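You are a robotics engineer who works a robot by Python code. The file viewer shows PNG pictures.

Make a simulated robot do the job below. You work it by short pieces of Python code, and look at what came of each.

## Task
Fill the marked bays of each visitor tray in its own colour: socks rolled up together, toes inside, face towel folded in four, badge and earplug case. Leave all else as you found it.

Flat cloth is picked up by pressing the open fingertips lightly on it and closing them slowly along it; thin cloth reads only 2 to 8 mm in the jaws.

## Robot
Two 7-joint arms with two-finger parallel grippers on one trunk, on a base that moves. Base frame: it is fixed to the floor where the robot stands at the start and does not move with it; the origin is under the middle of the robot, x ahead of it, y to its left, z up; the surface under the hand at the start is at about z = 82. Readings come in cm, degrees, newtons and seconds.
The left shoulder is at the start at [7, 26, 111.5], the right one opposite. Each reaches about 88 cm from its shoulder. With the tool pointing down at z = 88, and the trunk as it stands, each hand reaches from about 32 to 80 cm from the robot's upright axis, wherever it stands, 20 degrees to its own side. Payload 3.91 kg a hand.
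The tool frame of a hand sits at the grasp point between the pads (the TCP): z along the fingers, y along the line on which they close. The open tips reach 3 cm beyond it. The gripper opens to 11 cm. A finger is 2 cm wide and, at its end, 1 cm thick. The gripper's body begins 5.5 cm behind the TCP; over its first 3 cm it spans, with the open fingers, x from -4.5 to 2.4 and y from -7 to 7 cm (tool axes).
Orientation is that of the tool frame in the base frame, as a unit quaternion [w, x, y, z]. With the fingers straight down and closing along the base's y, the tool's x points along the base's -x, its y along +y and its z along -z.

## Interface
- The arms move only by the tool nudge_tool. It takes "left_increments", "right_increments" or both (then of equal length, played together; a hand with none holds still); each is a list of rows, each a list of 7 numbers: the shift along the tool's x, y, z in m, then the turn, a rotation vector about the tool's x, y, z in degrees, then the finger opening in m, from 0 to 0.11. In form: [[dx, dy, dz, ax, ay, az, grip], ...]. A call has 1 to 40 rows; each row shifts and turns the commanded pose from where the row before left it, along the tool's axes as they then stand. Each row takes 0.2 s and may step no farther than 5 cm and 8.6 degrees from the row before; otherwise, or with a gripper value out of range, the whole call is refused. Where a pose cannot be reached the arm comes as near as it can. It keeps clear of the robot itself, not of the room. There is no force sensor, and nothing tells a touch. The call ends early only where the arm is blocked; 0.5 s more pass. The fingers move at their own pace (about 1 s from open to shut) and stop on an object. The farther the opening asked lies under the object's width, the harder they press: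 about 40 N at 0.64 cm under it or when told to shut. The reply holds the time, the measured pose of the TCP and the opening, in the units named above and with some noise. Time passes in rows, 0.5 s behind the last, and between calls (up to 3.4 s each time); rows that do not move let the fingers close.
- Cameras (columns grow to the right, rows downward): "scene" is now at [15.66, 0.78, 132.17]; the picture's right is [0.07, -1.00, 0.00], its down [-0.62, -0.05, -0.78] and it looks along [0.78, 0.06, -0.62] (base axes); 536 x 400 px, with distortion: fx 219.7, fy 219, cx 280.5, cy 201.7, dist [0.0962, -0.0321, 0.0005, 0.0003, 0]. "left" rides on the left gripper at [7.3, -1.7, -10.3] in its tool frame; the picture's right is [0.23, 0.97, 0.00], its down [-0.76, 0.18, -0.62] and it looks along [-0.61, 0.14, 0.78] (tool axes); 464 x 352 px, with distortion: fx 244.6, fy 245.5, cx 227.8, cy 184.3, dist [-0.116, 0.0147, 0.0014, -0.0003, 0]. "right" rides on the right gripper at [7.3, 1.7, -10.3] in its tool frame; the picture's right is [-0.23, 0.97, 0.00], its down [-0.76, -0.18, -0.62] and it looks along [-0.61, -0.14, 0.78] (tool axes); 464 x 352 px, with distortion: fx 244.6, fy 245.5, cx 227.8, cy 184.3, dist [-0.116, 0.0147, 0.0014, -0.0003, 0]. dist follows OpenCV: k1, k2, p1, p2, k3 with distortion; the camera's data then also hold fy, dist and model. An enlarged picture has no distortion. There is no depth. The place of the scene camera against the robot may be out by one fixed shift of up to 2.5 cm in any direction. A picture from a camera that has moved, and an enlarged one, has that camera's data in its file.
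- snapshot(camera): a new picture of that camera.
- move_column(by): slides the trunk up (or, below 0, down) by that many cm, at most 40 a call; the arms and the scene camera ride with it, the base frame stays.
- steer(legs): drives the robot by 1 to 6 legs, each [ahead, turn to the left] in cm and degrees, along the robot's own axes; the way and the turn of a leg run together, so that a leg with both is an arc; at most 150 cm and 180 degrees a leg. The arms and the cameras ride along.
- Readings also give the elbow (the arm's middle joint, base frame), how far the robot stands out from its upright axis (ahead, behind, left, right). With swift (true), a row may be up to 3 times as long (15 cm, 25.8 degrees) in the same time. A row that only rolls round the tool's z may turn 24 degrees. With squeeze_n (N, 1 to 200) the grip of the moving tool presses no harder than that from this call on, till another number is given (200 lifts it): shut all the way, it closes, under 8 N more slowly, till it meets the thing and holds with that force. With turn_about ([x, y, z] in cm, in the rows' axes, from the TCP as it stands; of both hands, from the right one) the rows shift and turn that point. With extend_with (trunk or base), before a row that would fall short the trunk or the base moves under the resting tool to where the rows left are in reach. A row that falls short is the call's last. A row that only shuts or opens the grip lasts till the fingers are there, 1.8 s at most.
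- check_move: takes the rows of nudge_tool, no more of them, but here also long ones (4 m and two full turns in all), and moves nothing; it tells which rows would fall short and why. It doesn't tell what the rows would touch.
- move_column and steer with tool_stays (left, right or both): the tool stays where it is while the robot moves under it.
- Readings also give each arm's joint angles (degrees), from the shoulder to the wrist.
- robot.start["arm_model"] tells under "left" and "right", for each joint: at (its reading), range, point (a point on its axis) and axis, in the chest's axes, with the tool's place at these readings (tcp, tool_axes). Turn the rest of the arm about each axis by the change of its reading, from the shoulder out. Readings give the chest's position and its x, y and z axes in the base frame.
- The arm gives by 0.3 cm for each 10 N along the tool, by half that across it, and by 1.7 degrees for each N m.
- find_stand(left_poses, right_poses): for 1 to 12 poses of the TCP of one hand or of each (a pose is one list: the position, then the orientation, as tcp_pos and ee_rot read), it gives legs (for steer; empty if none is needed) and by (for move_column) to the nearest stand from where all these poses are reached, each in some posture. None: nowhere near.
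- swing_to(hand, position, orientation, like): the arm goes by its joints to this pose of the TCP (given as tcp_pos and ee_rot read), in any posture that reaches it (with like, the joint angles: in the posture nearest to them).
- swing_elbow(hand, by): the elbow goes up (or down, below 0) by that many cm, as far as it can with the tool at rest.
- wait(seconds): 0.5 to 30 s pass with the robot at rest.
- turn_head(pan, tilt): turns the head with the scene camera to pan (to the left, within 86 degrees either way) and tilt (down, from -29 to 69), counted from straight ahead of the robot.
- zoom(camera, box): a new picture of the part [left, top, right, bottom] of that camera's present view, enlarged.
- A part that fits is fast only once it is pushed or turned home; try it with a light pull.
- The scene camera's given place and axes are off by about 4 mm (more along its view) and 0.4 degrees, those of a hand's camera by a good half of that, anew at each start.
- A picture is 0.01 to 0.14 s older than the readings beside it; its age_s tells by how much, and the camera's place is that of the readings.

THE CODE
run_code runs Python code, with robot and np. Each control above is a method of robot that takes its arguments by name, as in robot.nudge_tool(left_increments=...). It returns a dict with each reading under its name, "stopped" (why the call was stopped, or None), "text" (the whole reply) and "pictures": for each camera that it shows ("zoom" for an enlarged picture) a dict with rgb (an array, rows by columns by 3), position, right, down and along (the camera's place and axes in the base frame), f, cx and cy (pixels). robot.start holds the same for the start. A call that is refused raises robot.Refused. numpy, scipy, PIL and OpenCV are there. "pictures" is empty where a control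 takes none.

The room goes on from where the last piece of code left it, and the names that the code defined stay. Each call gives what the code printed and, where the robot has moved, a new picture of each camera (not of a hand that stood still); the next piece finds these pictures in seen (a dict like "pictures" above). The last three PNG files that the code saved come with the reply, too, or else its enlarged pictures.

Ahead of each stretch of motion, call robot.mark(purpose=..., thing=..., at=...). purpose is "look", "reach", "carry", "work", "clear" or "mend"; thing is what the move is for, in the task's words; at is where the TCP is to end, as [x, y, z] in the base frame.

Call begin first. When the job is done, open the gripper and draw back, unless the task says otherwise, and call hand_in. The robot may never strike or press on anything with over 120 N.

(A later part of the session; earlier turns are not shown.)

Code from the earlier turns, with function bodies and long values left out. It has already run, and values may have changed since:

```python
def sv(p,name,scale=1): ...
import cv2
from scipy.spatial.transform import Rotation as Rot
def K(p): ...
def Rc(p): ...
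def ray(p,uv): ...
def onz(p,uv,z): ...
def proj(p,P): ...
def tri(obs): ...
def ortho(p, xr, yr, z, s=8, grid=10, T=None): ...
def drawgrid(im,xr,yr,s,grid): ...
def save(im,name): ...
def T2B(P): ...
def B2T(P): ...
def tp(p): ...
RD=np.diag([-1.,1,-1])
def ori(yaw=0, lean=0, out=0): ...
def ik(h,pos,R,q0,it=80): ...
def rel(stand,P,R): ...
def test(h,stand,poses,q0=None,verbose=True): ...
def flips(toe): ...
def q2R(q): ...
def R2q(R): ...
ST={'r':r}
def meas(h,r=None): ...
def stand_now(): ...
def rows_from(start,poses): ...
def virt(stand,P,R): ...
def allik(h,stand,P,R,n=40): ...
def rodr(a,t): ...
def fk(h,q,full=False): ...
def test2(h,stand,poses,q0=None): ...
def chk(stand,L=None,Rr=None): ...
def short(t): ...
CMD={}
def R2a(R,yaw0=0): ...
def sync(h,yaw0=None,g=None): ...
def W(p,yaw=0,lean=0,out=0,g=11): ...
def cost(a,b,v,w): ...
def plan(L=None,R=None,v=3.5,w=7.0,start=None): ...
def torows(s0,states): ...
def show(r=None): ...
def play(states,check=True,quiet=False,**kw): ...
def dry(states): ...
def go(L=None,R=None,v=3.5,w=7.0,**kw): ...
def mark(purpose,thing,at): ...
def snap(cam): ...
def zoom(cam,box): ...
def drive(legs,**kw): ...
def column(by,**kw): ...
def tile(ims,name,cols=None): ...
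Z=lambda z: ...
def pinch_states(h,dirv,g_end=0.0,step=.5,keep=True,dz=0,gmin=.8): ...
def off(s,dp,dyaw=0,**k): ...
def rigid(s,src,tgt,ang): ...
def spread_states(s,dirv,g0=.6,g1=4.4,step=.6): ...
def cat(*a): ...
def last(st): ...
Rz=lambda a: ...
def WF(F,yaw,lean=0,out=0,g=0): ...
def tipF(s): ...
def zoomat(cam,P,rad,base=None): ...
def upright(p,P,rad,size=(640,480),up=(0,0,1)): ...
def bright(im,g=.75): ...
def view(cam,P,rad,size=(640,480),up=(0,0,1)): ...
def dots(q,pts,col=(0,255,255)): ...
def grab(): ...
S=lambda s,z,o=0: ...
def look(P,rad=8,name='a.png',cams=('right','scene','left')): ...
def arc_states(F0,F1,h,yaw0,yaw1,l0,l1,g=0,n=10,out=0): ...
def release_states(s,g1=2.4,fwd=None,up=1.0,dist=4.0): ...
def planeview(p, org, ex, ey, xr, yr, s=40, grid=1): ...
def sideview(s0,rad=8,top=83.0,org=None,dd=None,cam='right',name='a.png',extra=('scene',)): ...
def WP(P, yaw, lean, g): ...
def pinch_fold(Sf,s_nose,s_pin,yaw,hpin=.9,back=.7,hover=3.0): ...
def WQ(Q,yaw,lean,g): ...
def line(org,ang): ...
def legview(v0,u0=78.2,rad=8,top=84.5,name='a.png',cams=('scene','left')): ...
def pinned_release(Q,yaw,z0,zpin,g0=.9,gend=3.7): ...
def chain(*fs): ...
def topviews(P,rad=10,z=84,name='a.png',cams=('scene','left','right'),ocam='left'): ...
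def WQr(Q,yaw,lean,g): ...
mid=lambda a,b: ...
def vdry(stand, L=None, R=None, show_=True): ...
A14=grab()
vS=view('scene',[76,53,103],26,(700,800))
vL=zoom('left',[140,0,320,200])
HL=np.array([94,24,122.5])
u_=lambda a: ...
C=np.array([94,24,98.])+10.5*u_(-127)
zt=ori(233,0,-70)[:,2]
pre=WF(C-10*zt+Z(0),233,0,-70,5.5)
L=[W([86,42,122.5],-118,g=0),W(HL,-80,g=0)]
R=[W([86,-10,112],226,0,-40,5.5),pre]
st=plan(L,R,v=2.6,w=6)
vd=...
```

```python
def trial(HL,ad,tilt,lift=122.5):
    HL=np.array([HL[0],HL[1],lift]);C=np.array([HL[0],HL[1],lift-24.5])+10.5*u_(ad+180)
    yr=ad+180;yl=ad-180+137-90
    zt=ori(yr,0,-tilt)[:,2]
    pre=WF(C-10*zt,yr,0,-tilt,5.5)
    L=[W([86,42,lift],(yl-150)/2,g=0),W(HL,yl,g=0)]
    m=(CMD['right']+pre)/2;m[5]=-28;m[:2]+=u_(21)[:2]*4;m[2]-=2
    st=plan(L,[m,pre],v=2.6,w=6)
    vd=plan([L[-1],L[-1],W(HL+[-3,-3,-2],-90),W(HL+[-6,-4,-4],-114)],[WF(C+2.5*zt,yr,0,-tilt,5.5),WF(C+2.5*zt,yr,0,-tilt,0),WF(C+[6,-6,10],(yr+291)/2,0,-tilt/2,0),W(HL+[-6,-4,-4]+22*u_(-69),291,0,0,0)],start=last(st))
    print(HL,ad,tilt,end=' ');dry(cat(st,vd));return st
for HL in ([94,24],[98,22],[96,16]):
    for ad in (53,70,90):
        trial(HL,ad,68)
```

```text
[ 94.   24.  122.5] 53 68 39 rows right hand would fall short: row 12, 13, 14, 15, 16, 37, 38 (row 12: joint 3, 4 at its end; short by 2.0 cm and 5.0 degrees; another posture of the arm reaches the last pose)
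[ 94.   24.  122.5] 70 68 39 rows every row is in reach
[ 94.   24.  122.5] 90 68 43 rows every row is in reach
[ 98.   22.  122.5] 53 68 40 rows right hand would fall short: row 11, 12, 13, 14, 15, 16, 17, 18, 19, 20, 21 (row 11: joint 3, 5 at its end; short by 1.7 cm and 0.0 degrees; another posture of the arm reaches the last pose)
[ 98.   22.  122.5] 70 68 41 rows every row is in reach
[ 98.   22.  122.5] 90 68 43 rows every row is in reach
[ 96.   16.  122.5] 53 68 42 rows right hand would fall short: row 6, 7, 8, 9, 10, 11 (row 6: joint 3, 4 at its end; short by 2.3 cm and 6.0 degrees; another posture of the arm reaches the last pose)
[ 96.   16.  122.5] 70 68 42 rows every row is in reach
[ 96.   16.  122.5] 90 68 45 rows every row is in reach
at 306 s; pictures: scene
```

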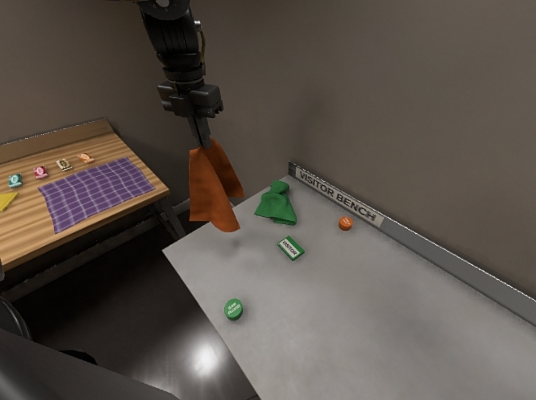

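```python
show()
st=trial([94,23],80,68)
mark('carry','orange face towel',[94,23,122.5])
play(st)
r=robot.turn_head(pan=8,tilt=48);ST['r']=r
r=robot.wait(seconds=2);ST['r']=r
A15=grab()
vS=view('scene',[93,20,104],24,(700,800));sv(vS,'a.png')
```

```text
left pos [ 76.01  52.14 122.45] ang [-149.8   -0.     0.3] open 0.45 | err [0. 0. 0.] q [139.5, 41.5, -136.0, 97.5, -76.9, 33.5, -36.0]
right pos [ 94.23 -14.1  120.18] ang [221.6   0.  -15.1] open 4.99 | err [0. 0. 0.] q [137.9, 46.8, -118.5, 133.5, -67.2, 15.0, -25.1]
stand [43.26, -3.89, 21.1, 129.57] t 299.8
[ 94.   23.  122.5] 80 68 40 rows every row is in reach
left pos [ 93.94  22.87 122.65] ang [-53.2   0.5   0. ] open 0.44 | err [-0.06 -0.13  0.15] q [126.4, 0.8, -119.2, 76.2, -71.8, 41.4, 88.0]
right pos [ 89.91   0.57 103.05] ang [260.   -0.3 -67.9] open 5.37 | err [-0.17 -0.22  0.18] q [71.7, 56.5, -111.0, 130.8, 8.3, -20.3, -115.9]
stand [43.28, -3.78, 21.1, 129.51] t 310.0
at 313 s; pictures: scene, right, left, a.png
```

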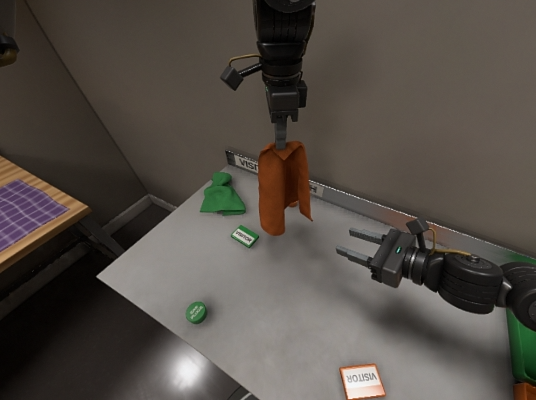

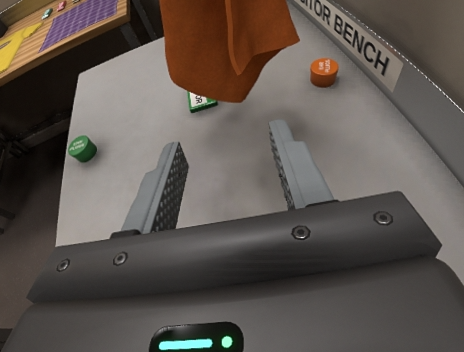

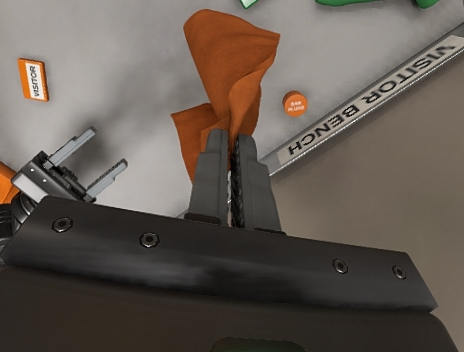

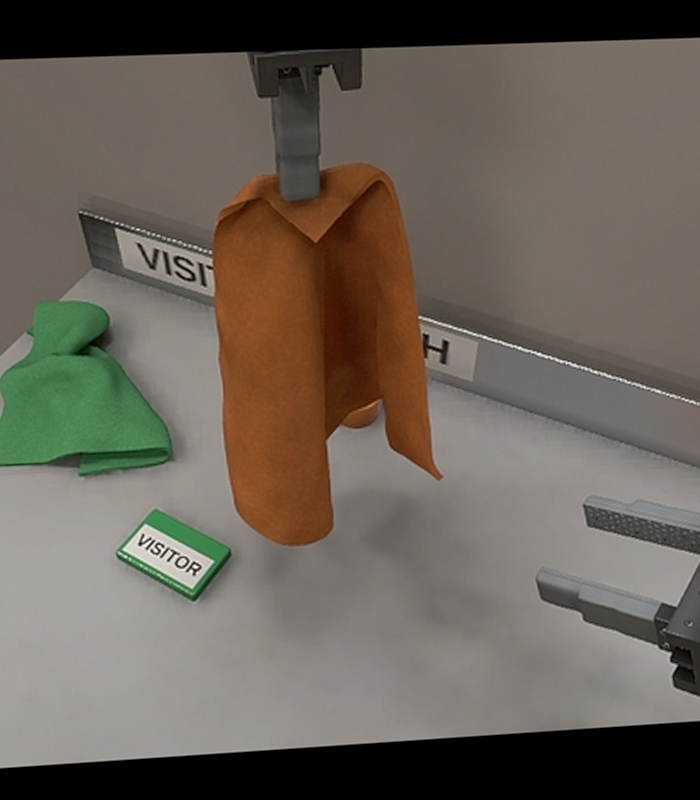

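```python
zR=zoom('right',[160,0,320,120]);zL=zoom('left',[140,70,260,200]);zS=zoom('scene',[270,170,340,240])
tile([bright(zR['rgb']),bright(zL['rgb']),bright(zS['rgb'])],'a.png',3)
X,e=tri([(vS,(441,478)),(A15['left'],(171,114))]);print(X,e,proj(zR,X),proj(zL,X),proj(zS,X))
```

```text
[93.26222086 12.75941333 99.21072913] [0.29, 0.29] [[218.44013875 242.87527528]] [[156.80744132 119.75893215]] [[315.99063549 285.3577015 ]]
at 315 s; pictures: a.png
```

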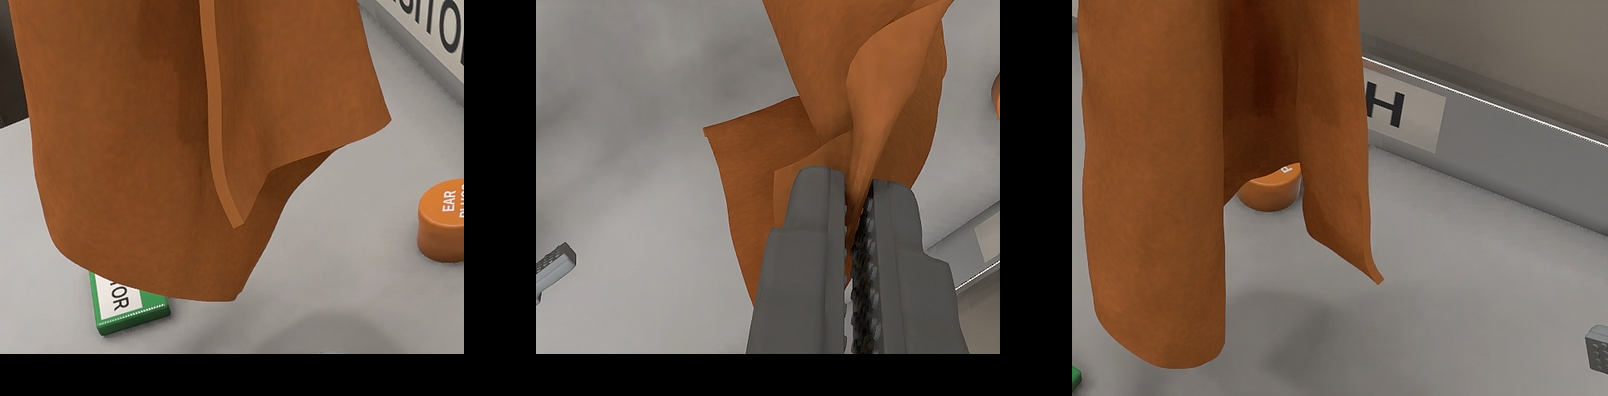

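```python
print(tri([(zR,(238,226)),(zL,(169,128))]))
print(tri([(zR,(270,172)),(zL,(265,97))]))
print(CMD)
P=grab()
print(type(P), list(P.keys()) if isinstance(P,dict) else None)
import inspect
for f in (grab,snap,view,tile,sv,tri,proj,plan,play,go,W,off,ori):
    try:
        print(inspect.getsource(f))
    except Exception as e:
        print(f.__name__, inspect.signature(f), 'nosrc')
```

```text
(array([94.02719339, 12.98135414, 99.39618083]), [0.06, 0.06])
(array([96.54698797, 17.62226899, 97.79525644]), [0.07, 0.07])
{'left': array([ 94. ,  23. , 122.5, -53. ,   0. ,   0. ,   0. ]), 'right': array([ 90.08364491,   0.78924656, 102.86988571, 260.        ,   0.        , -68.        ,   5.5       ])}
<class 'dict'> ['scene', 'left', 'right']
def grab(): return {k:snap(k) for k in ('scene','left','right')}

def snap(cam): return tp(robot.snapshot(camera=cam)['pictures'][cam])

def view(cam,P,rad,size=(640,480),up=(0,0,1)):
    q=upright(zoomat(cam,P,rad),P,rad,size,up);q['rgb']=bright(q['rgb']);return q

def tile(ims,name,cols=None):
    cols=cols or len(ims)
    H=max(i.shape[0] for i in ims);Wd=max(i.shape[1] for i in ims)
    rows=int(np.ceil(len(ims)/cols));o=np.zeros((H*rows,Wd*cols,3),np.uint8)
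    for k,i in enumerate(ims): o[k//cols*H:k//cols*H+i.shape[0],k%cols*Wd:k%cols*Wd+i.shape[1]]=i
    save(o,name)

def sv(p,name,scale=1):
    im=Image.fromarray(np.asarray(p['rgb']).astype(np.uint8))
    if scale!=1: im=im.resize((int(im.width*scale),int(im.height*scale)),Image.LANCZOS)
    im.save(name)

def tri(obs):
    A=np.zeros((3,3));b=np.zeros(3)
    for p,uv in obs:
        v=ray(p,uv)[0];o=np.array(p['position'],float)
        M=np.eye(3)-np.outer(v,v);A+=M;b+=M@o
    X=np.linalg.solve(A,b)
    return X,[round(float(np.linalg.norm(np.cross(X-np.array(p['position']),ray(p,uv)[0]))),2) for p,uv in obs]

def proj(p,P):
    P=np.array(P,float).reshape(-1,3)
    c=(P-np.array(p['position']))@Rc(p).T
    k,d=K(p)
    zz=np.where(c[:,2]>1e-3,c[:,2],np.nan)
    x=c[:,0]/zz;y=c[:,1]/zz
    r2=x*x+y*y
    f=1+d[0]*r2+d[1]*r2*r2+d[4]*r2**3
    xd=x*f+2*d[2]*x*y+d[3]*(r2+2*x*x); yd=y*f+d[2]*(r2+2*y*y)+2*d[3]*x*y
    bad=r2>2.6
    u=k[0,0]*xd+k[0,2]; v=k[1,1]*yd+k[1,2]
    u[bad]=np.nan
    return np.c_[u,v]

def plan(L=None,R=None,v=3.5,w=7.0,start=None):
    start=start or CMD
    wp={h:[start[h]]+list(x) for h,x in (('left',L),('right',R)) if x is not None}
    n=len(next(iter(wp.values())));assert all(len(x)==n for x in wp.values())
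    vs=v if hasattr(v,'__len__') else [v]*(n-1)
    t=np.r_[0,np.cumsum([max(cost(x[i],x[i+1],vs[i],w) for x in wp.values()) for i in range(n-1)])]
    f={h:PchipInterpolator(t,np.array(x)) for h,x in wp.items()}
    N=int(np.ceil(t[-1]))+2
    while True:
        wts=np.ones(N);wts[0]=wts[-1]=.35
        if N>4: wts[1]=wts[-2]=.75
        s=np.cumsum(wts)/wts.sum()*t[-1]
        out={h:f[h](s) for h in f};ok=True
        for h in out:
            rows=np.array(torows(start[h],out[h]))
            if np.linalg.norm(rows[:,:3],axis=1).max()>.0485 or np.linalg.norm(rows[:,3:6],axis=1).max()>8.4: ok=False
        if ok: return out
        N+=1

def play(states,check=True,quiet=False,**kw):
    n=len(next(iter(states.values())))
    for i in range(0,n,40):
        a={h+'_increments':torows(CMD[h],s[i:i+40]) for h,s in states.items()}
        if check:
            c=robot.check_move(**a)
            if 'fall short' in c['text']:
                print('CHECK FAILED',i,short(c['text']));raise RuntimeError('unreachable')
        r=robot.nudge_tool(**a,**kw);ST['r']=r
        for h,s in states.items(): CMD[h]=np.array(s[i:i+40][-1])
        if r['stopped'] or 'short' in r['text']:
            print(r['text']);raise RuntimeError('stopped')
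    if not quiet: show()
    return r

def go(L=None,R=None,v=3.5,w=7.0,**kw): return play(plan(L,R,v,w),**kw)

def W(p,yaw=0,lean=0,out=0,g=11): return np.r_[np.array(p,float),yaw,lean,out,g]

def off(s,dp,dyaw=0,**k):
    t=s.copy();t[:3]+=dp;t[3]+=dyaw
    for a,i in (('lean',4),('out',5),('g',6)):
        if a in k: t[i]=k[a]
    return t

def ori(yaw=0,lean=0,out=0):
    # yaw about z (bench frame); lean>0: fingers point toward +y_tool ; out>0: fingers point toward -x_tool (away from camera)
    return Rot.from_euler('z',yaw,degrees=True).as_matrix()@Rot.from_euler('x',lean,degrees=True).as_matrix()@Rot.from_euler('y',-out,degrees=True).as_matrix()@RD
at 315 s; pictures: none, as the robot has not moved
```

```python
Pc=np.array([94.0,13.5,101.0])
vs=[view(c,Pc,9) for c in ('right','left','scene')]
ims=[v['rgb'] for v in vs]+[bright(snap('scene')['rgb'])]
tile(ims,'a.png',2)
tile([bright(snap('left')['rgb']),bright(snap('right')['rgb'])],'b.png',2)
print(vs[0].keys())
for v in vs: print(np.round(v['position'],1))
```

```text
dict_keys(['position', 'right', 'down', 'along', 'f', 'cx', 'cy', 'rgb'])
[ 90.6  -6.4 113.8]
[ 88.1  27.5 132.8]
[ 56.3   2.7 148.5]
at 315 s; pictures: a.png, b.png
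```

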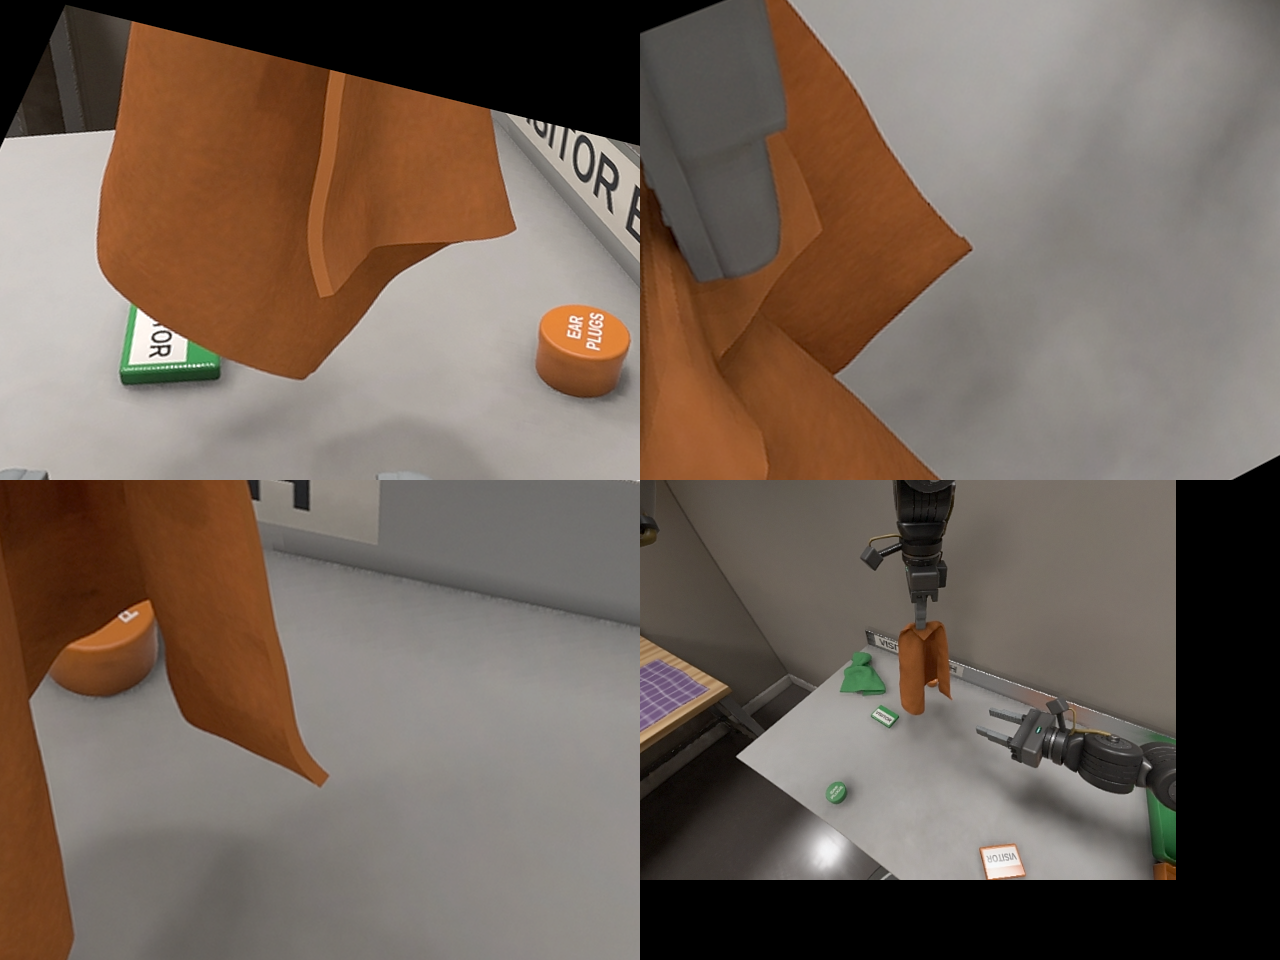

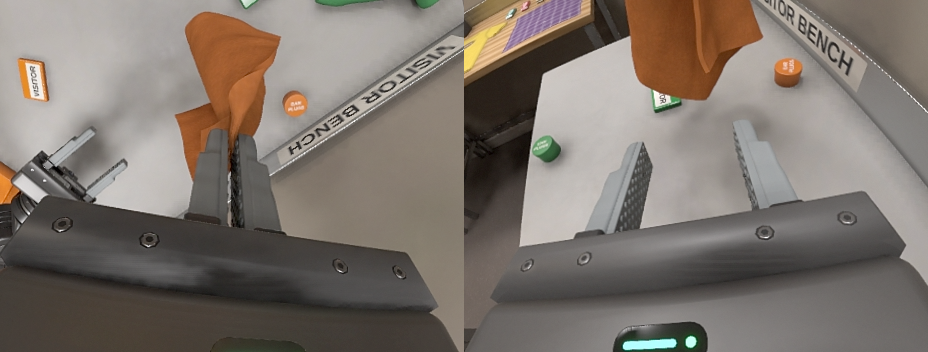

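```python
vR,vL,vS=vs
print(tri([(vR,(327,295)),(vL,(330,247))]), tri([(vR,(327,295)),(vS,(325,301))]))
def epi(pa,uva,pb,poly):
    # best match of ray in pa with polyline in pb
    poly=np.array(poly,float);best=None
    for i in range(len(poly)-1):
        for t in np.linspace(0,1,60):
            q=poly[i]*(1-t)+poly[i+1]*t
            X,e=tri([(pa,uva),(pb,tuple(q))])
            if best is None or e[0]<best[1][0]: best=(np.round(X,2),e,np.round(q))
    return best
upL=[(330,247),(290,205),(250,160),(215,105),(170,45),(135,0)]
for q in [(318,260),(316,225),(323,180),(333,120),(336,80)]:
    print('up',q,epi(vR,q,vL,upL), epi(vR,q,vS,[(325,301),(300,272),(285,230),(272,150),(262,80),(245,0)]))
loL=[(330,247),(290,283),(240,330),(197,372)]
for q in [(345,278),(362,260),(378,247)]:
    print('lo',q,epi(vR,q,vL,loL), epi(vR,q,vS,[(325,305),(280,285),(230,262),(185,240)]))
```

```text
(array([94.01349212, 12.91797658, 99.4817907 ]), [0.09, 0.09]) (array([93.95666478, 13.37578347, 98.86624425]), [0.34, 0.34])
up (318, 260) (array([ 93.91,  13.28, 100.48]), [0.0, 0.0], array([326., 243.])) (array([94.07, 14.26, 99.82]), [0.0, 0.0], array([295., 258.]))
up (316, 225) (array([ 93.91,  13.62, 101.44]), [0.0, 0.0], array([321., 238.])) (array([ 94.05,  14.51, 100.88]), [0.0, 0.0], array([286., 234.]))
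up (323, 180) (array([ 94.16,  13.92, 102.67]), [0.0, 0.0], array([308., 224.])) (array([ 94.3 ,  14.77, 102.21]), [0.0, 0.0], array([279., 195.]))
up (333, 120) (array([ 94.49,  14.32, 104.26]), [0.0, 0.0], array([290., 205.])) (array([ 94.64,  15.08, 103.91]), [0.0, 0.0], array([271., 143.]))
up (336, 80) (array([ 94.62,  14.6 , 105.29]), [0.0, 0.0], array([280., 194.])) (array([ 94.74,  15.22, 105.04]), [0.0, 0.0], array([266., 111.]))
lo (345, 278) (array([95.03, 14.9 , 98.61]), [0.0, 0.0], array([270., 302.])) (array([95.43, 16.83, 97.25]), [0.0, 0.0], array([227., 261.]))
lo (362, 260) (array([96.01, 16.87, 97.89]), [0.0, 0.0], array([213., 356.])) (array([96.33, 18.46, 96.74]), [0.08, 0.08], array([186., 240.]))
lo (378, 247) (array([96.45, 17.42, 97.94]), [0.24, 0.24], array([198., 371.])) (array([96.7 , 18.61, 96.85]), [0.44, 0.44], array([185., 240.]))
at 315 s; pictures: none, as the robot has not moved
```

```python
C4=np.array([94.01,12.95,99.5]);eu=np.array([0.1,0.27,0.96]);el=np.array([0.43,0.84,-0.34])
F=C4+2.8*el+1.35*eu
g1=WF(F,246,0,-70,g=4.5)
d=ori(246,0,-70)[:,2];print(d,g1)
mid=off(g1,-5.5*d,4,g=5)
st=plan(R=[mid,g1],v=3.0)
print(dry(st))
mark('reach','orange face towel',g1[:3])
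play(st)
vs=[view(c,F,8) for c in ('right','left','scene')]
tile([v['rgb'] for v in vs]+[bright(snap('right')['rgb'])],'a.png',2)
```

```text
[ 0.38220742  0.85845193 -0.34202014] [ 94.20237773  13.09114422 100.87006043 246.           0.         -70.           4.5       ]
7 rows every row is in reach
None
left pos [ 93.96  22.87 122.62] ang [-53.3   0.5   0. ] open 0.44 | err [-0.04 -0.13  0.12] q [126.4, 0.8, -119.2, 76.2, -71.8, 41.4, 88.0]
right pos [ 94.17  12.98 100.93] ang [245.9  -0.3 -69.8] open 4.5 | err [-0.03 -0.11  0.06] q [65.6, 34.4, -105.2, 116.7, 16.5, -40.1, -113.7]
stand [43.23, -3.86, 21.1, 129.54] t 317.2
at 317 s; pictures: scene, right, a.png
```

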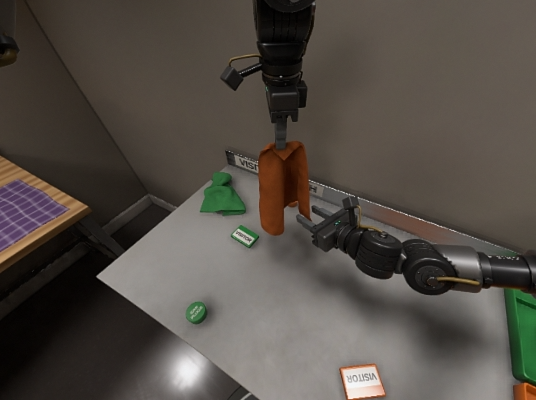

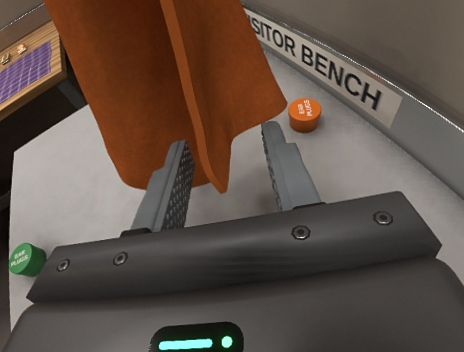

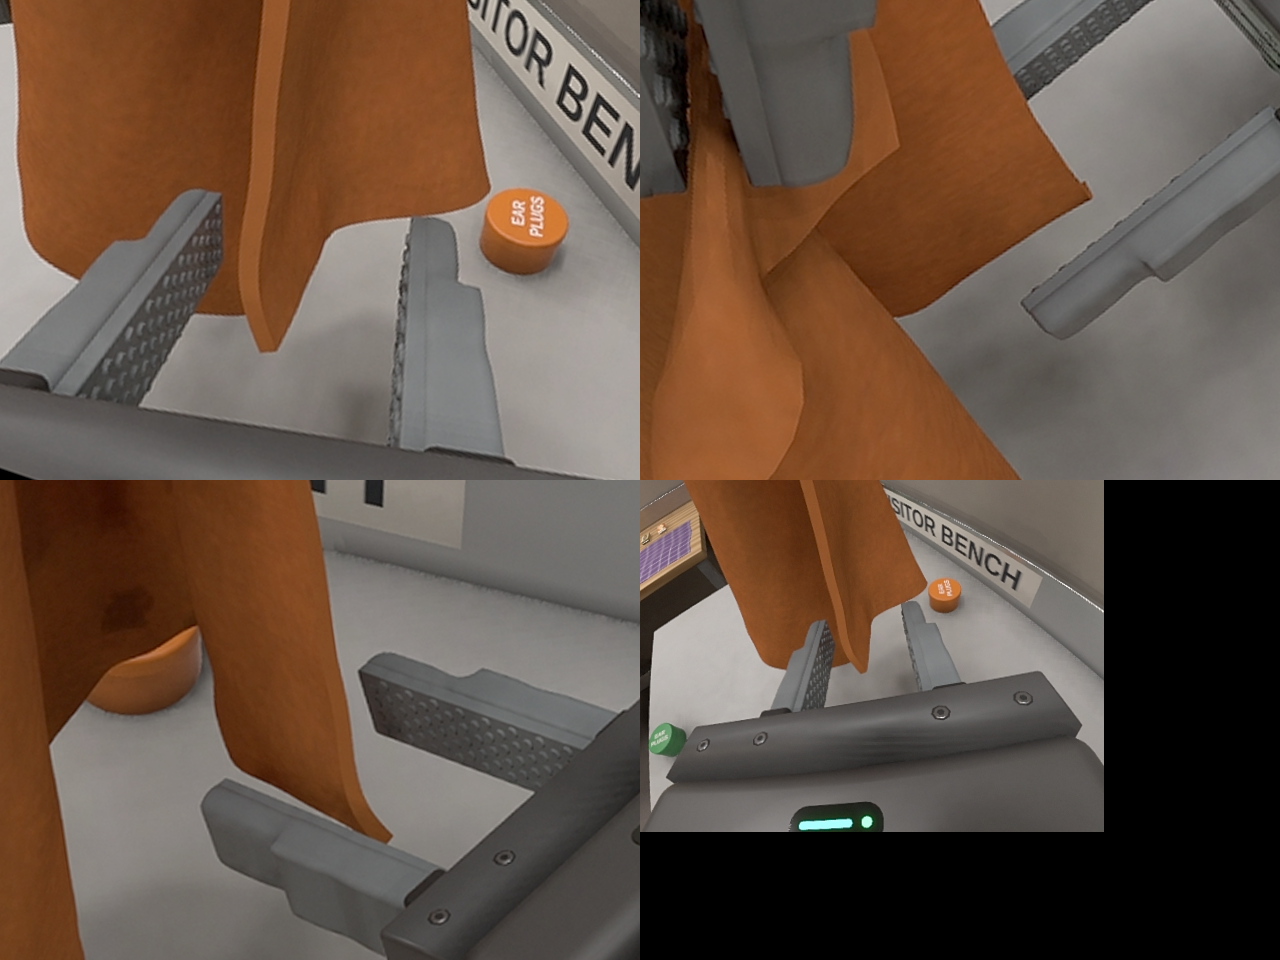

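```python
RO=np.array([43.25,-3.85,0]);A21=u_(21);B21=u_(111)
print(A21,B21)
def AB(a,b,z): return RO+a*A21+b*B21+Z(z)
def toAB(P): 
    P=np.array(P,float);return np.round([(P[:3]-RO)@A21,(P[:3]-RO)@B21,P[2]],2)
print(toAB(tipF(CMD['left'])),toAB(tipF(CMD['right'])),np.linalg.norm(tipF(CMD['left'])-tipF(CMD['right'])))
```

```text
[0.93358043 0.35836795 0.        ] [-0.35836795  0.93358043  0.        ]
[ 57.     6.88 119.5 ] [55.63 -0.45 99.84] 21.0228056940552
at 317 s; pictures: none, as the robot has not moved
```

```python
L0=tipF(CMD['left']);R0=tipF(CMD['right'])
def stretch_wps(L1,D1,yawL,yawR,az1,n=4):
    L0=tipF(CMD['left']);R0=tipF(CMD['right']);d=R0-L0;D0=np.linalg.norm(d)
    el0=np.degrees(np.arcsin(-d[2]/D0));az0=np.degrees(np.arctan2(d[1],d[0]))
    sl,sr=CMD['left'],CMD['right'];Ls=[];Rs=[]
    for t in np.linspace(0,1,n+1)[1:]:
        P=L0+(L1-L0)*t;P[2]=L0[2]+(L1[2]-L0[2])*t**2
        el=np.radians(el0*(1-t));az=az0+(az1-az0)*t
        Q=P+(D0+(D1-D0)*t)*(np.cos(el)*u_(az)-Z(np.sin(el)))
        Ls.append(WF(P,sl[3]+(yawL-sl[3])*t,0,0,0))
        Rs.append(WF(Q,sr[3]+(yawR-sr[3])*t,0,sr[5]*(1-t),0))
    return Ls,Rs
Ls,Rs=stretch_wps(AB(47,6.5,112.5),21.0,-114,291,-69)
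st=plan(L=Ls,R=Rs,v=2.5,w=6)
dry(st)
def lay(a0):
    L=[WF(AB(a,6.5,z),-114) for a,z in ((a0,106),(a0+6,101),(a0+15,94),(a0+10,91),(a0+3,85))]
    R=[WF(AB(a,-14.5,z),291,l) for a,z,l in ((a0,106,0),(a0+6,101,0),(a0+15,94,10),(a0+10,91,30),(a0+3,85,50))]
    return plan(L=L,R=R)
dry(chain(lambda:st,lambda:lay(44)))
```

```text
16 rows every row is in reach
32 rows right hand would fall short: row 31, 32 (row 31: joint 3, 5 at its end; short by 1.0 cm and 2.0 degrees; another posture of the arm reaches the last pose)
at 317 s; pictures: scene
```

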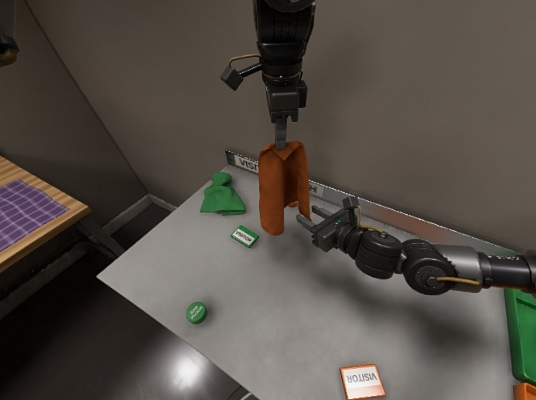

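```python
Ls,Rs=stretch_wps(AB(50,6.5,112.5),21.0,-114,291,-69)
st=plan(L=Ls,R=Rs,v=2.5,w=6)
for a0 in (46,48,50): dry(chain(lambda:st,lambda:lay(a0)))
mark('reach','orange face towel',CMD['right'][:3])
play({'right':np.array([off(CMD['right'],[0,0,0],g=0)])})
if ST['r'] is not None:
    st=plan(L=Ls,R=Rs,v=2.5,w=6)
    mark('work','orange face towel',Rs[-1][:3])
    play(st)
Pc=AB(50,-4,101)
vs=[view('scene',Pc,19,(900,800))]
tile([vs[0]['rgb']],'a.png')
```

```text
32 rows right hand would fall short: row 32 (row 32: joint 3, 5 at its end; short by 1.0 cm and 2.0 degrees; another posture of the arm reaches the last pose)
32 rows every row is in reach
32 rows every row is in reach
left pos [ 93.95  22.87 122.63] ang [-53.3   0.5   0. ] open 0.44 | err [-0.05 -0.13  0.13] q [126.4, 0.8, -119.2, 76.2, -71.8, 41.4, 88.0]
right pos [ 94.02  13.11 100.83] ang [246.   -0.3 -69.9] open 0.27 | err [-0.18  0.01 -0.04] q [65.5, 34.2, -105.1, 116.7, 16.6, -40.2, -113.7]
stand [43.22, -3.87, 21.1, 129.54] t 318.0
left pos [ 87.59  20.12 115.63] ang [-114.2    0.1   -0.3] open 0.44 | err [-0.   -0.02  0.13] q [126.0, 5.1, -120.3, 100.7, -57.4, 30.2, 49.4]
right pos [ 94.99   0.45 115.45] ang [290.8  -0.1   0.1] open 0.27 | err [-0.13 -0.08 -0.05] q [123.7, 18.3, -117.1, 107.3, -65.7, 25.8, -92.7]
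stand [43.19, -3.88, 21.1, 129.57] t 321.7
at 322 s; pictures: scene, right, left, a.png
```

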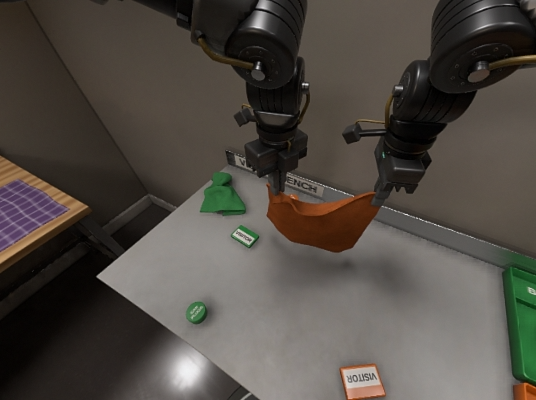

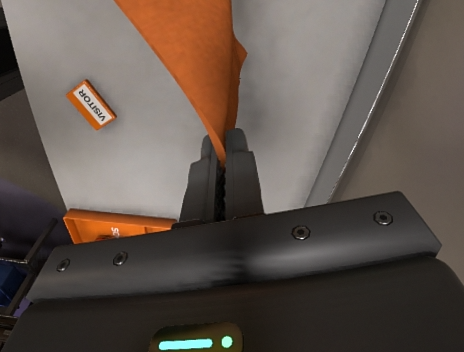

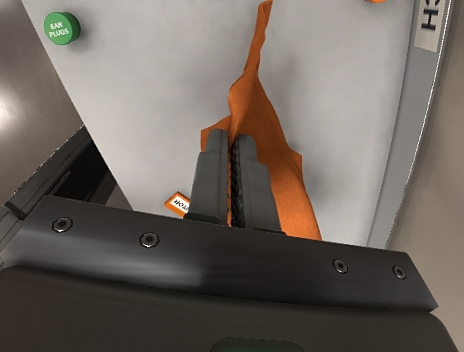

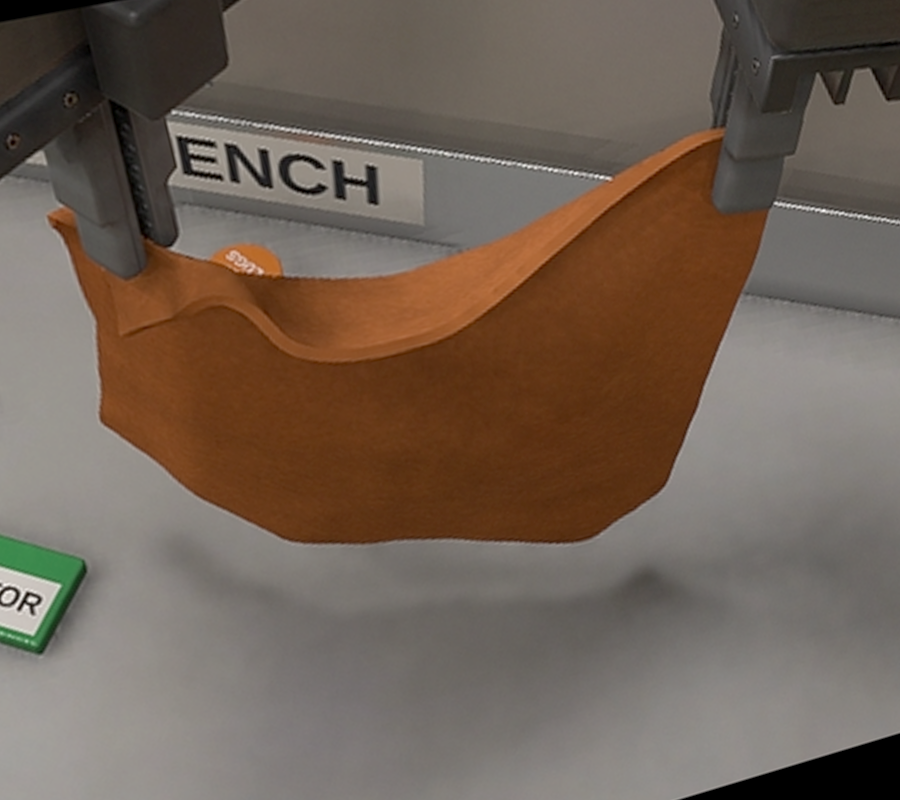

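```python
pS=vs[0];pL=snap('left');pR=snap('right')
big=lambda p:cv2.resize(bright(p['rgb']),None,fx=2,fy=2,interpolation=cv2.INTER_CUBIC)
tile([big(pL),big(pR)],'b.png',2)
# scene points on the vertical plane a=50
def onplane(p,uv,P0,n):
    v=ray(p,uv)[0];o=np.array(p['position']);return o+v*((P0-o)@n)/(v@n)
for nm,uv in dict(Rtip=(745,210),Ltip=(135,275),br=(668,485),b2=(595,540),b3=(290,540),bl=(100,420),tl=(55,212),flap=(120,333)).items():
    print(nm,toAB(onplane(pS,uv,AB(50,0,0),A21)))
```

```text
Rtip [ 50.   -15.19 110.6 ]
Ltip [ 50.     7.46 110.74]
br [ 50.   -14.56  92.15]
b2 [ 50.   -11.35  87.9 ]
b3 [50.    3.62 91.58]
bl [ 50.    10.32 102.5 ]
tl [ 50.     9.53 114.25]
flap [ 50.     8.56 107.68]
at 324 s; pictures: b.png
```

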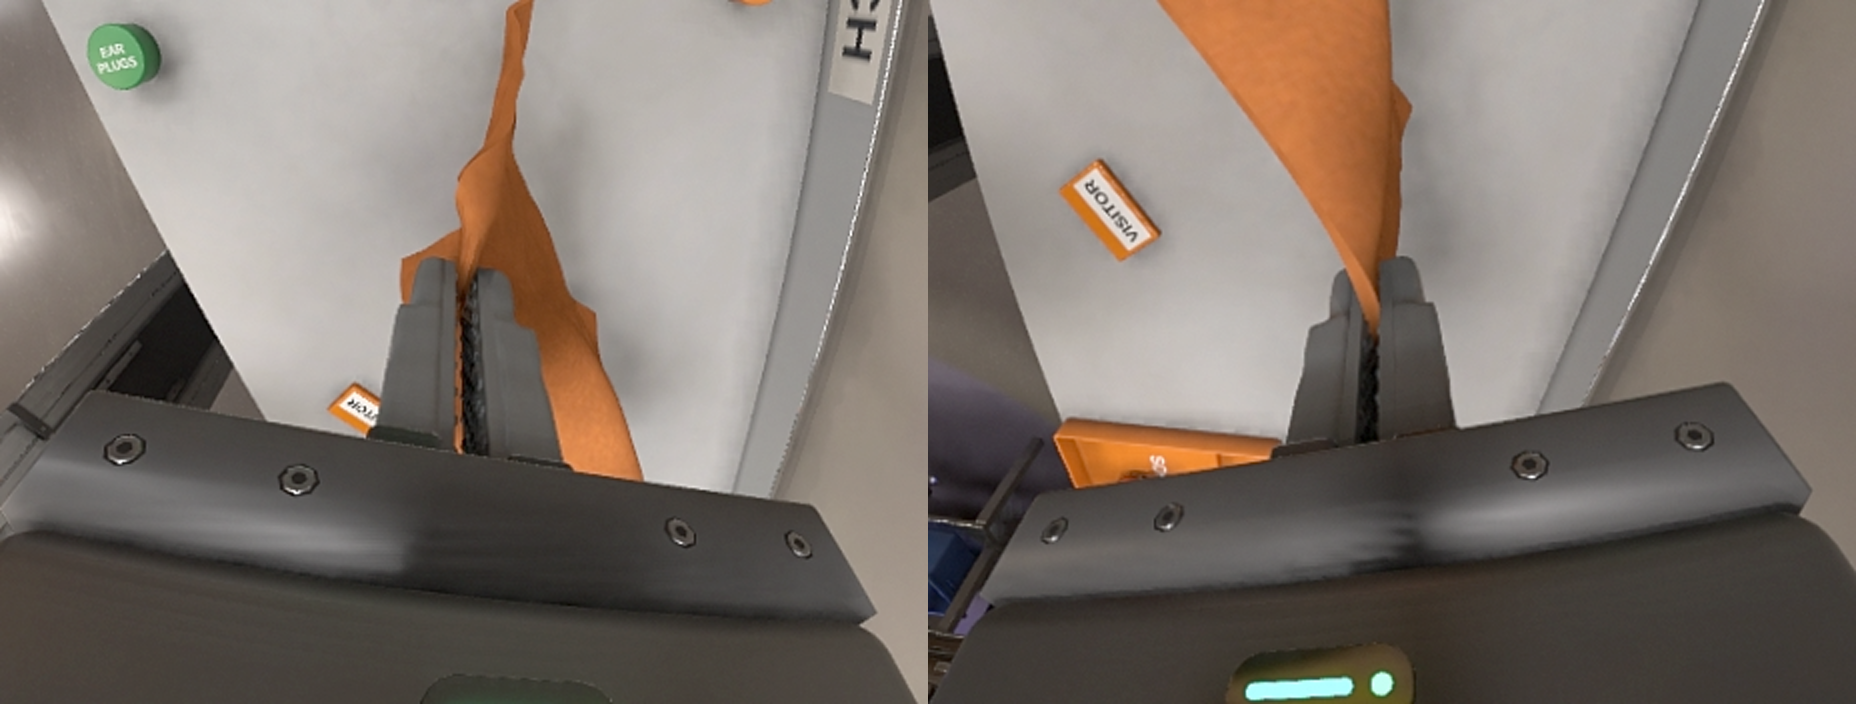

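```python
X,e=tri([(pR,(241,54)),(pL,(297.5,157))]);print(toAB(X),e, proj(pS,X))
X,e=tri([(pR,(234,42)),(pL,(286,148))]);print(toAB(X),e, proj(pS,X))
for q in [(595,540),(668,485),(290,540),(100,420)]:
    for nm,p,uv in (('R',pR,(241,54)),('L',pL,(297.5,157)),('Ltop',pL,(260,2))):
        X,e=tri([(pS,q),(p,uv)]);print(q,nm,toAB(X),e)
zL=zoom('left',[170,0,330,120]);zR=zoom('right',[170,0,330,120])
tile([bright(zL['rgb']),bright(zR['rgb'])],'b.png',2)
```

```text
[ 52.23 -13.94  88.55] [0.2, 0.2] [[636.64147929 489.51701786]]
[ 51.33 -12.41  86.55] [0.07, 0.07] [[607.61628011 529.24202683]]
(595, 540) R [ 52.14 -13.38  84.35] [1.26, 1.26]
(595, 540) L [ 51.48 -12.73  87.8 ] [1.72, 1.72]
(595, 540) Ltop [54.46 -0.65 86.1 ] [11.59, 11.59]
(668, 485) R [ 51.9  -14.59  89.2 ] [0.79, 0.79]
(668, 485) L [ 52.63 -15.46  87.29] [0.55, 0.55]
(668, 485) Ltop [51.63 -0.97 97.65] [13.07, 13.07]
(290, 540) R [49.26 -4.26 98.45] [8.24, 8.24]
(290, 540) L [ 49.23  -0.05 101.17] [5.56, 5.56]
(290, 540) Ltop [59.59  7.02 75.2 ] [2.82, 2.82]
(100, 420) R [ 47.48  -0.36 113.02] [10.08, 10.08]
(100, 420) L [ 49.7    6.01 109.86] [5.41, 5.41]
(100, 420) Ltop [56.96 11.42 93.82] [0.64, 0.64]
at 324 s; pictures: b.png
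```

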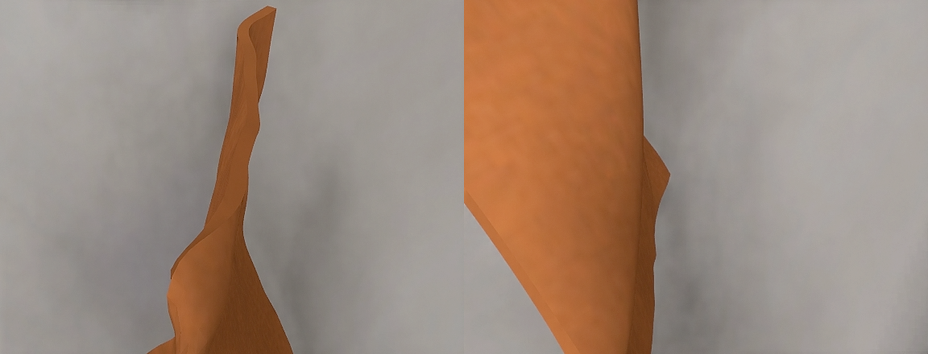

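```python
def to_angles(M,yaw_near):
    # M = Rz(yaw) Rx(lean) Ry(-out) RD
    e=Rot.from_matrix(M@RD.T).as_euler('ZXY',degrees=True)
    y=e[0]+360*np.round((yaw_near-e[0])/360)
    return y,e[1],-e[2]
def WLs(F,phi,psi,hd=21,g=0,yaw_near=-90):
    a=u_(hd);b=u_(hd+90);z=Z(1.);p,s=np.radians([phi,psi])
    e=np.cos(p)*a-np.sin(p)*z;n=np.sin(p)*a+np.cos(p)*z
    d=(e-b)/2**.5;r=(e+b)/2**.5
    f=-np.cos(s)*n+np.sin(s)*d
    M=np.c_[r,np.cross(f,r),f]
    return WF(F,*to_angles(M,yaw_near),g)
for ph,ps in ((0,0),(30,30),(45,45),(60,60),(90,90),(90,70)): print(ph,ps,np.round(WLs(AB(50,6.5,111),ph,ps),1))
st=plan(L=[WLs(AB(50,7,111),80,80)],R=[WF(AB(50,-14.8,112.5),291)],w=6)
def lay(a0):
    L=[WLs(AB(a,7,z),ph,ph) for a,z,ph in ((a0,105,80),(a0+6,100,80),(a0+15,92,80),(a0+11,90,45),(a0+4,84,0))]
    R=[WF(AB(a,-14.8,z),291,l) for a,z,l in ((a0,106,0),(a0+6,101,0),(a0+15,94,10),(a0+10,91,30),(a0+3,85,50))]
    return plan(L=L,R=R)
dry(st)
for a0 in (48,50): dry(chain(lambda:st,lambda:lay(a0)))
```

```text
0 0 [  87.6   20.1  114.  -114.     0.    -0.     0. ]
30 30 [  87.6   21.3  113.8 -107.1    7.3   20.9    0. ]
45 45 [ 87.5  21.7 113.6 -99.4   8.4  30.4   0. ]
60 60 [ 87.3  22.  113.3 -89.9   7.3  38.1   0. ]
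90 90 [ 86.8  22.1 113.1 -69.    0.   45.    0. ]
90 70 [ 87.8  22.4 113.  -83.4 -14.   46.8   0. ]
12 rows every row is in reach
32 rows every row is in reach
32 rows every row is in reach
at 324 s; pictures: scene
```

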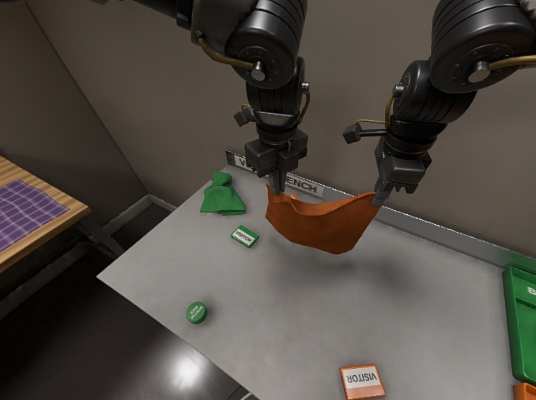

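```python
st=plan(L=[WLs(AB(49,7,110.5),85,85)],R=[WF(AB(49,-14.8,112),291)],w=6)
mark('work','orange face towel',st['left'][-1][:3])
play(st)
pS=view('scene',AB(49,-4,100),19,(900,800));pL=snap('left');pR=snap('right')
tile([pS['rgb']],'a.png');tile([big(pL),big(pR)],'b.png',2)
```

```text
left pos [ 85.95  22.18 112.67] ang [-72.5   1.5  44.9] open 0.44 | err [ 0.15 -0.06  0.04] q [103.4, 39.8, -106.5, 113.5, -34.2, 18.1, 78.4]
right pos [ 94.25  -0.31 115.14] ang [290.8  -0.1   0.1] open 0.27 | err [-0.05 -0.2   0.14] q [123.5, 19.5, -116.7, 110.2, -65.5, 24.6, -91.0]
stand [43.21, -3.85, 21.1, 129.57] t 326.5
at 327 s; pictures: scene, right, left, a.png, b.png
```

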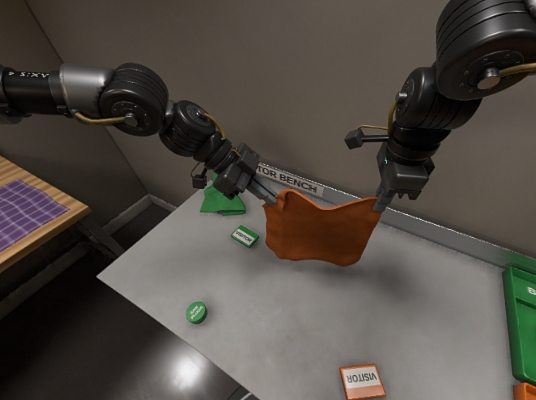

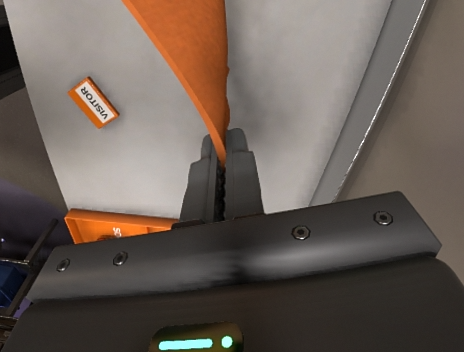

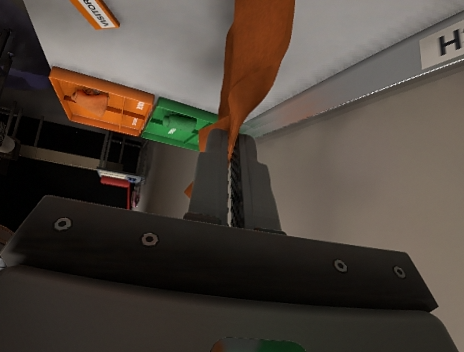

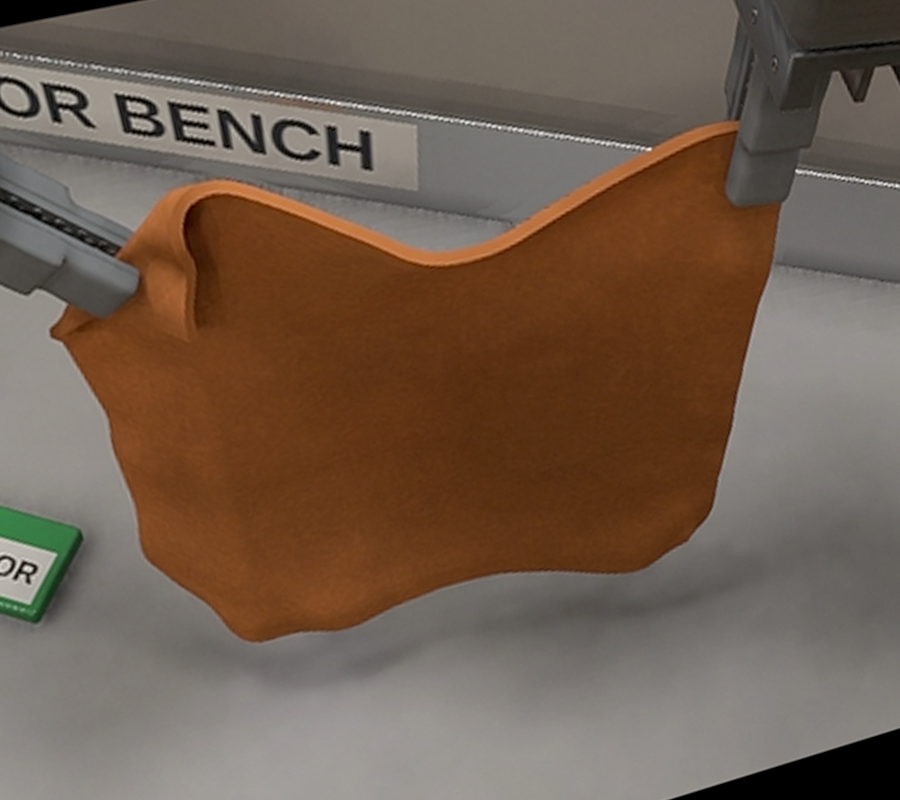

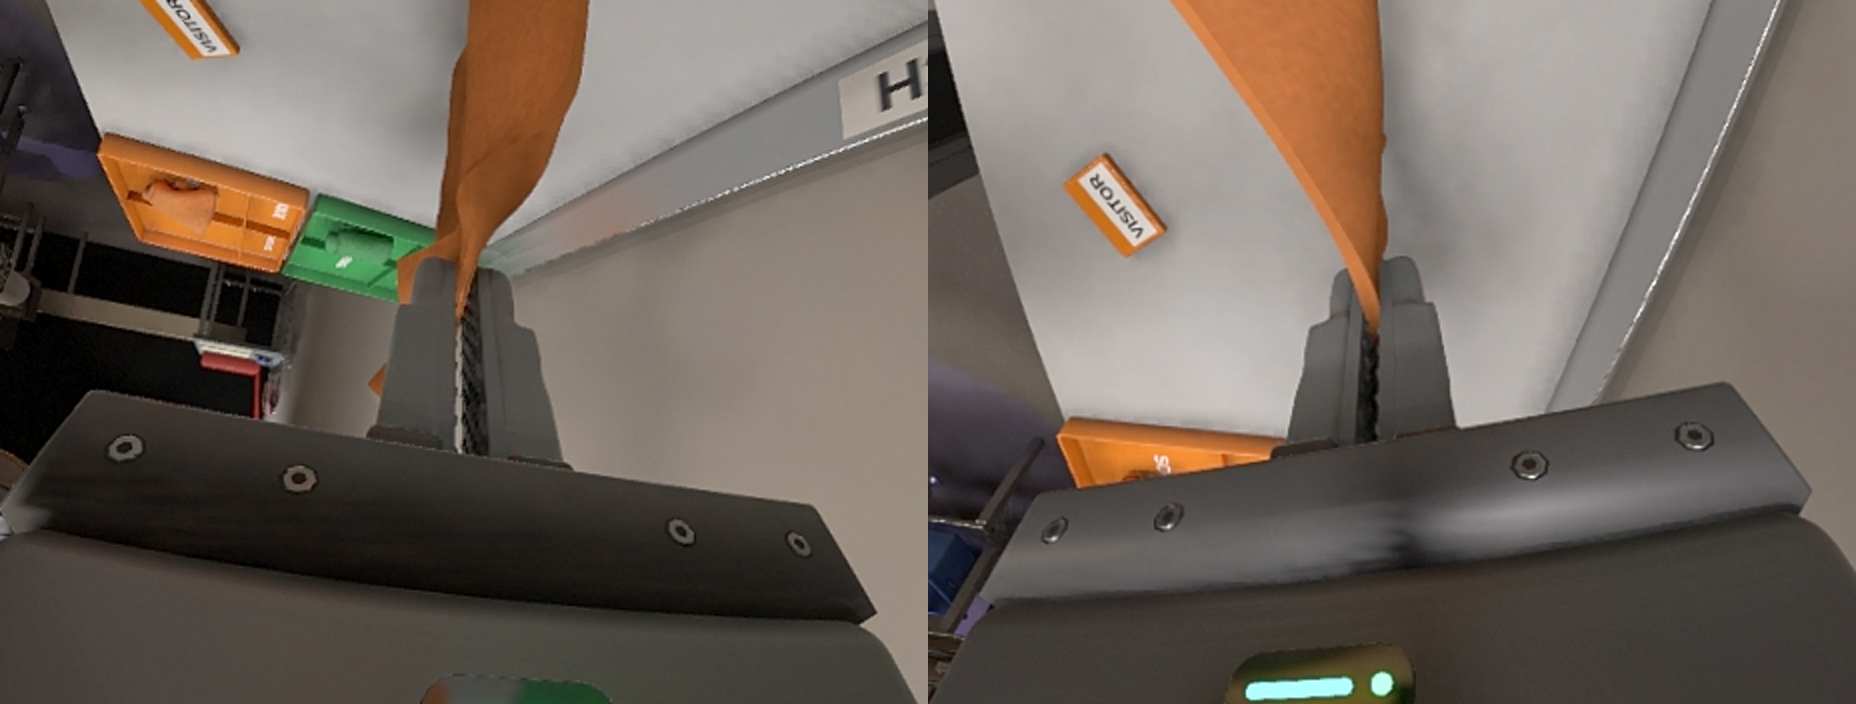

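```python
for nm,uv in dict(Rtip=(755,203),Ltip=(130,290),br=(708,520),b2=(635,570),b4=(500,572),b3=(250,640),bl=(145,555),tl=(55,335),flap=(190,340)).items():
    print(nm,toAB(onplane(pS,uv,AB(49,0,0),A21)),toAB(onplane(pS,uv,AB(51,0,0),A21)))
print(toAB(onz(pS,(330,672),82)) if True else '')
def lay1(a0,afar):
    pts=((a0+1.5,108.5,.3),(a0+6,103,.7),(a0+12.5,97.5,1),(afar,94,1))
    L=[WLs(AB(a,7-1.0*t,z-.8),85,85) for a,z,t in pts]
    R=[WF(AB(a,-14.8-1.9*t,z),291,0) for a,z,t in pts]
    return plan(L=L,R=R,v=2.2)
for af in (66,68): dry(lay1(49,af))
zt=view('left',np.array([83,-50,84.]),25,(900,600));sv(zt,'b.png')
```

```text
Rtip [ 49.   -15.48 110.06] [ 51.   -16.46 107.83]
Ltip [ 49.     7.7  109.34] [ 51.     8.06 107.06]
br [ 49.   -17.24  86.71] [ 51.   -18.33  83.12]
b2 [ 49.   -13.91  82.44] [ 51.   -14.81  78.6 ]
b4 [49.   -6.6  84.29] [51.   -7.07 80.57]
b3 [49.    6.66 80.67] [51.    6.96 76.74]
bl [49.   10.39 90.74] [51.   10.91 87.39]
tl [ 49.    10.82 107.34] [ 51.    11.36 104.95]
flap [ 49.     6.02 106.09] [ 51.     6.29 103.62]
[45.91  2.67 82.  ]
14 rows every row is in reach
15 rows every row is in reach
at 327 s; pictures: scene, b.png
```

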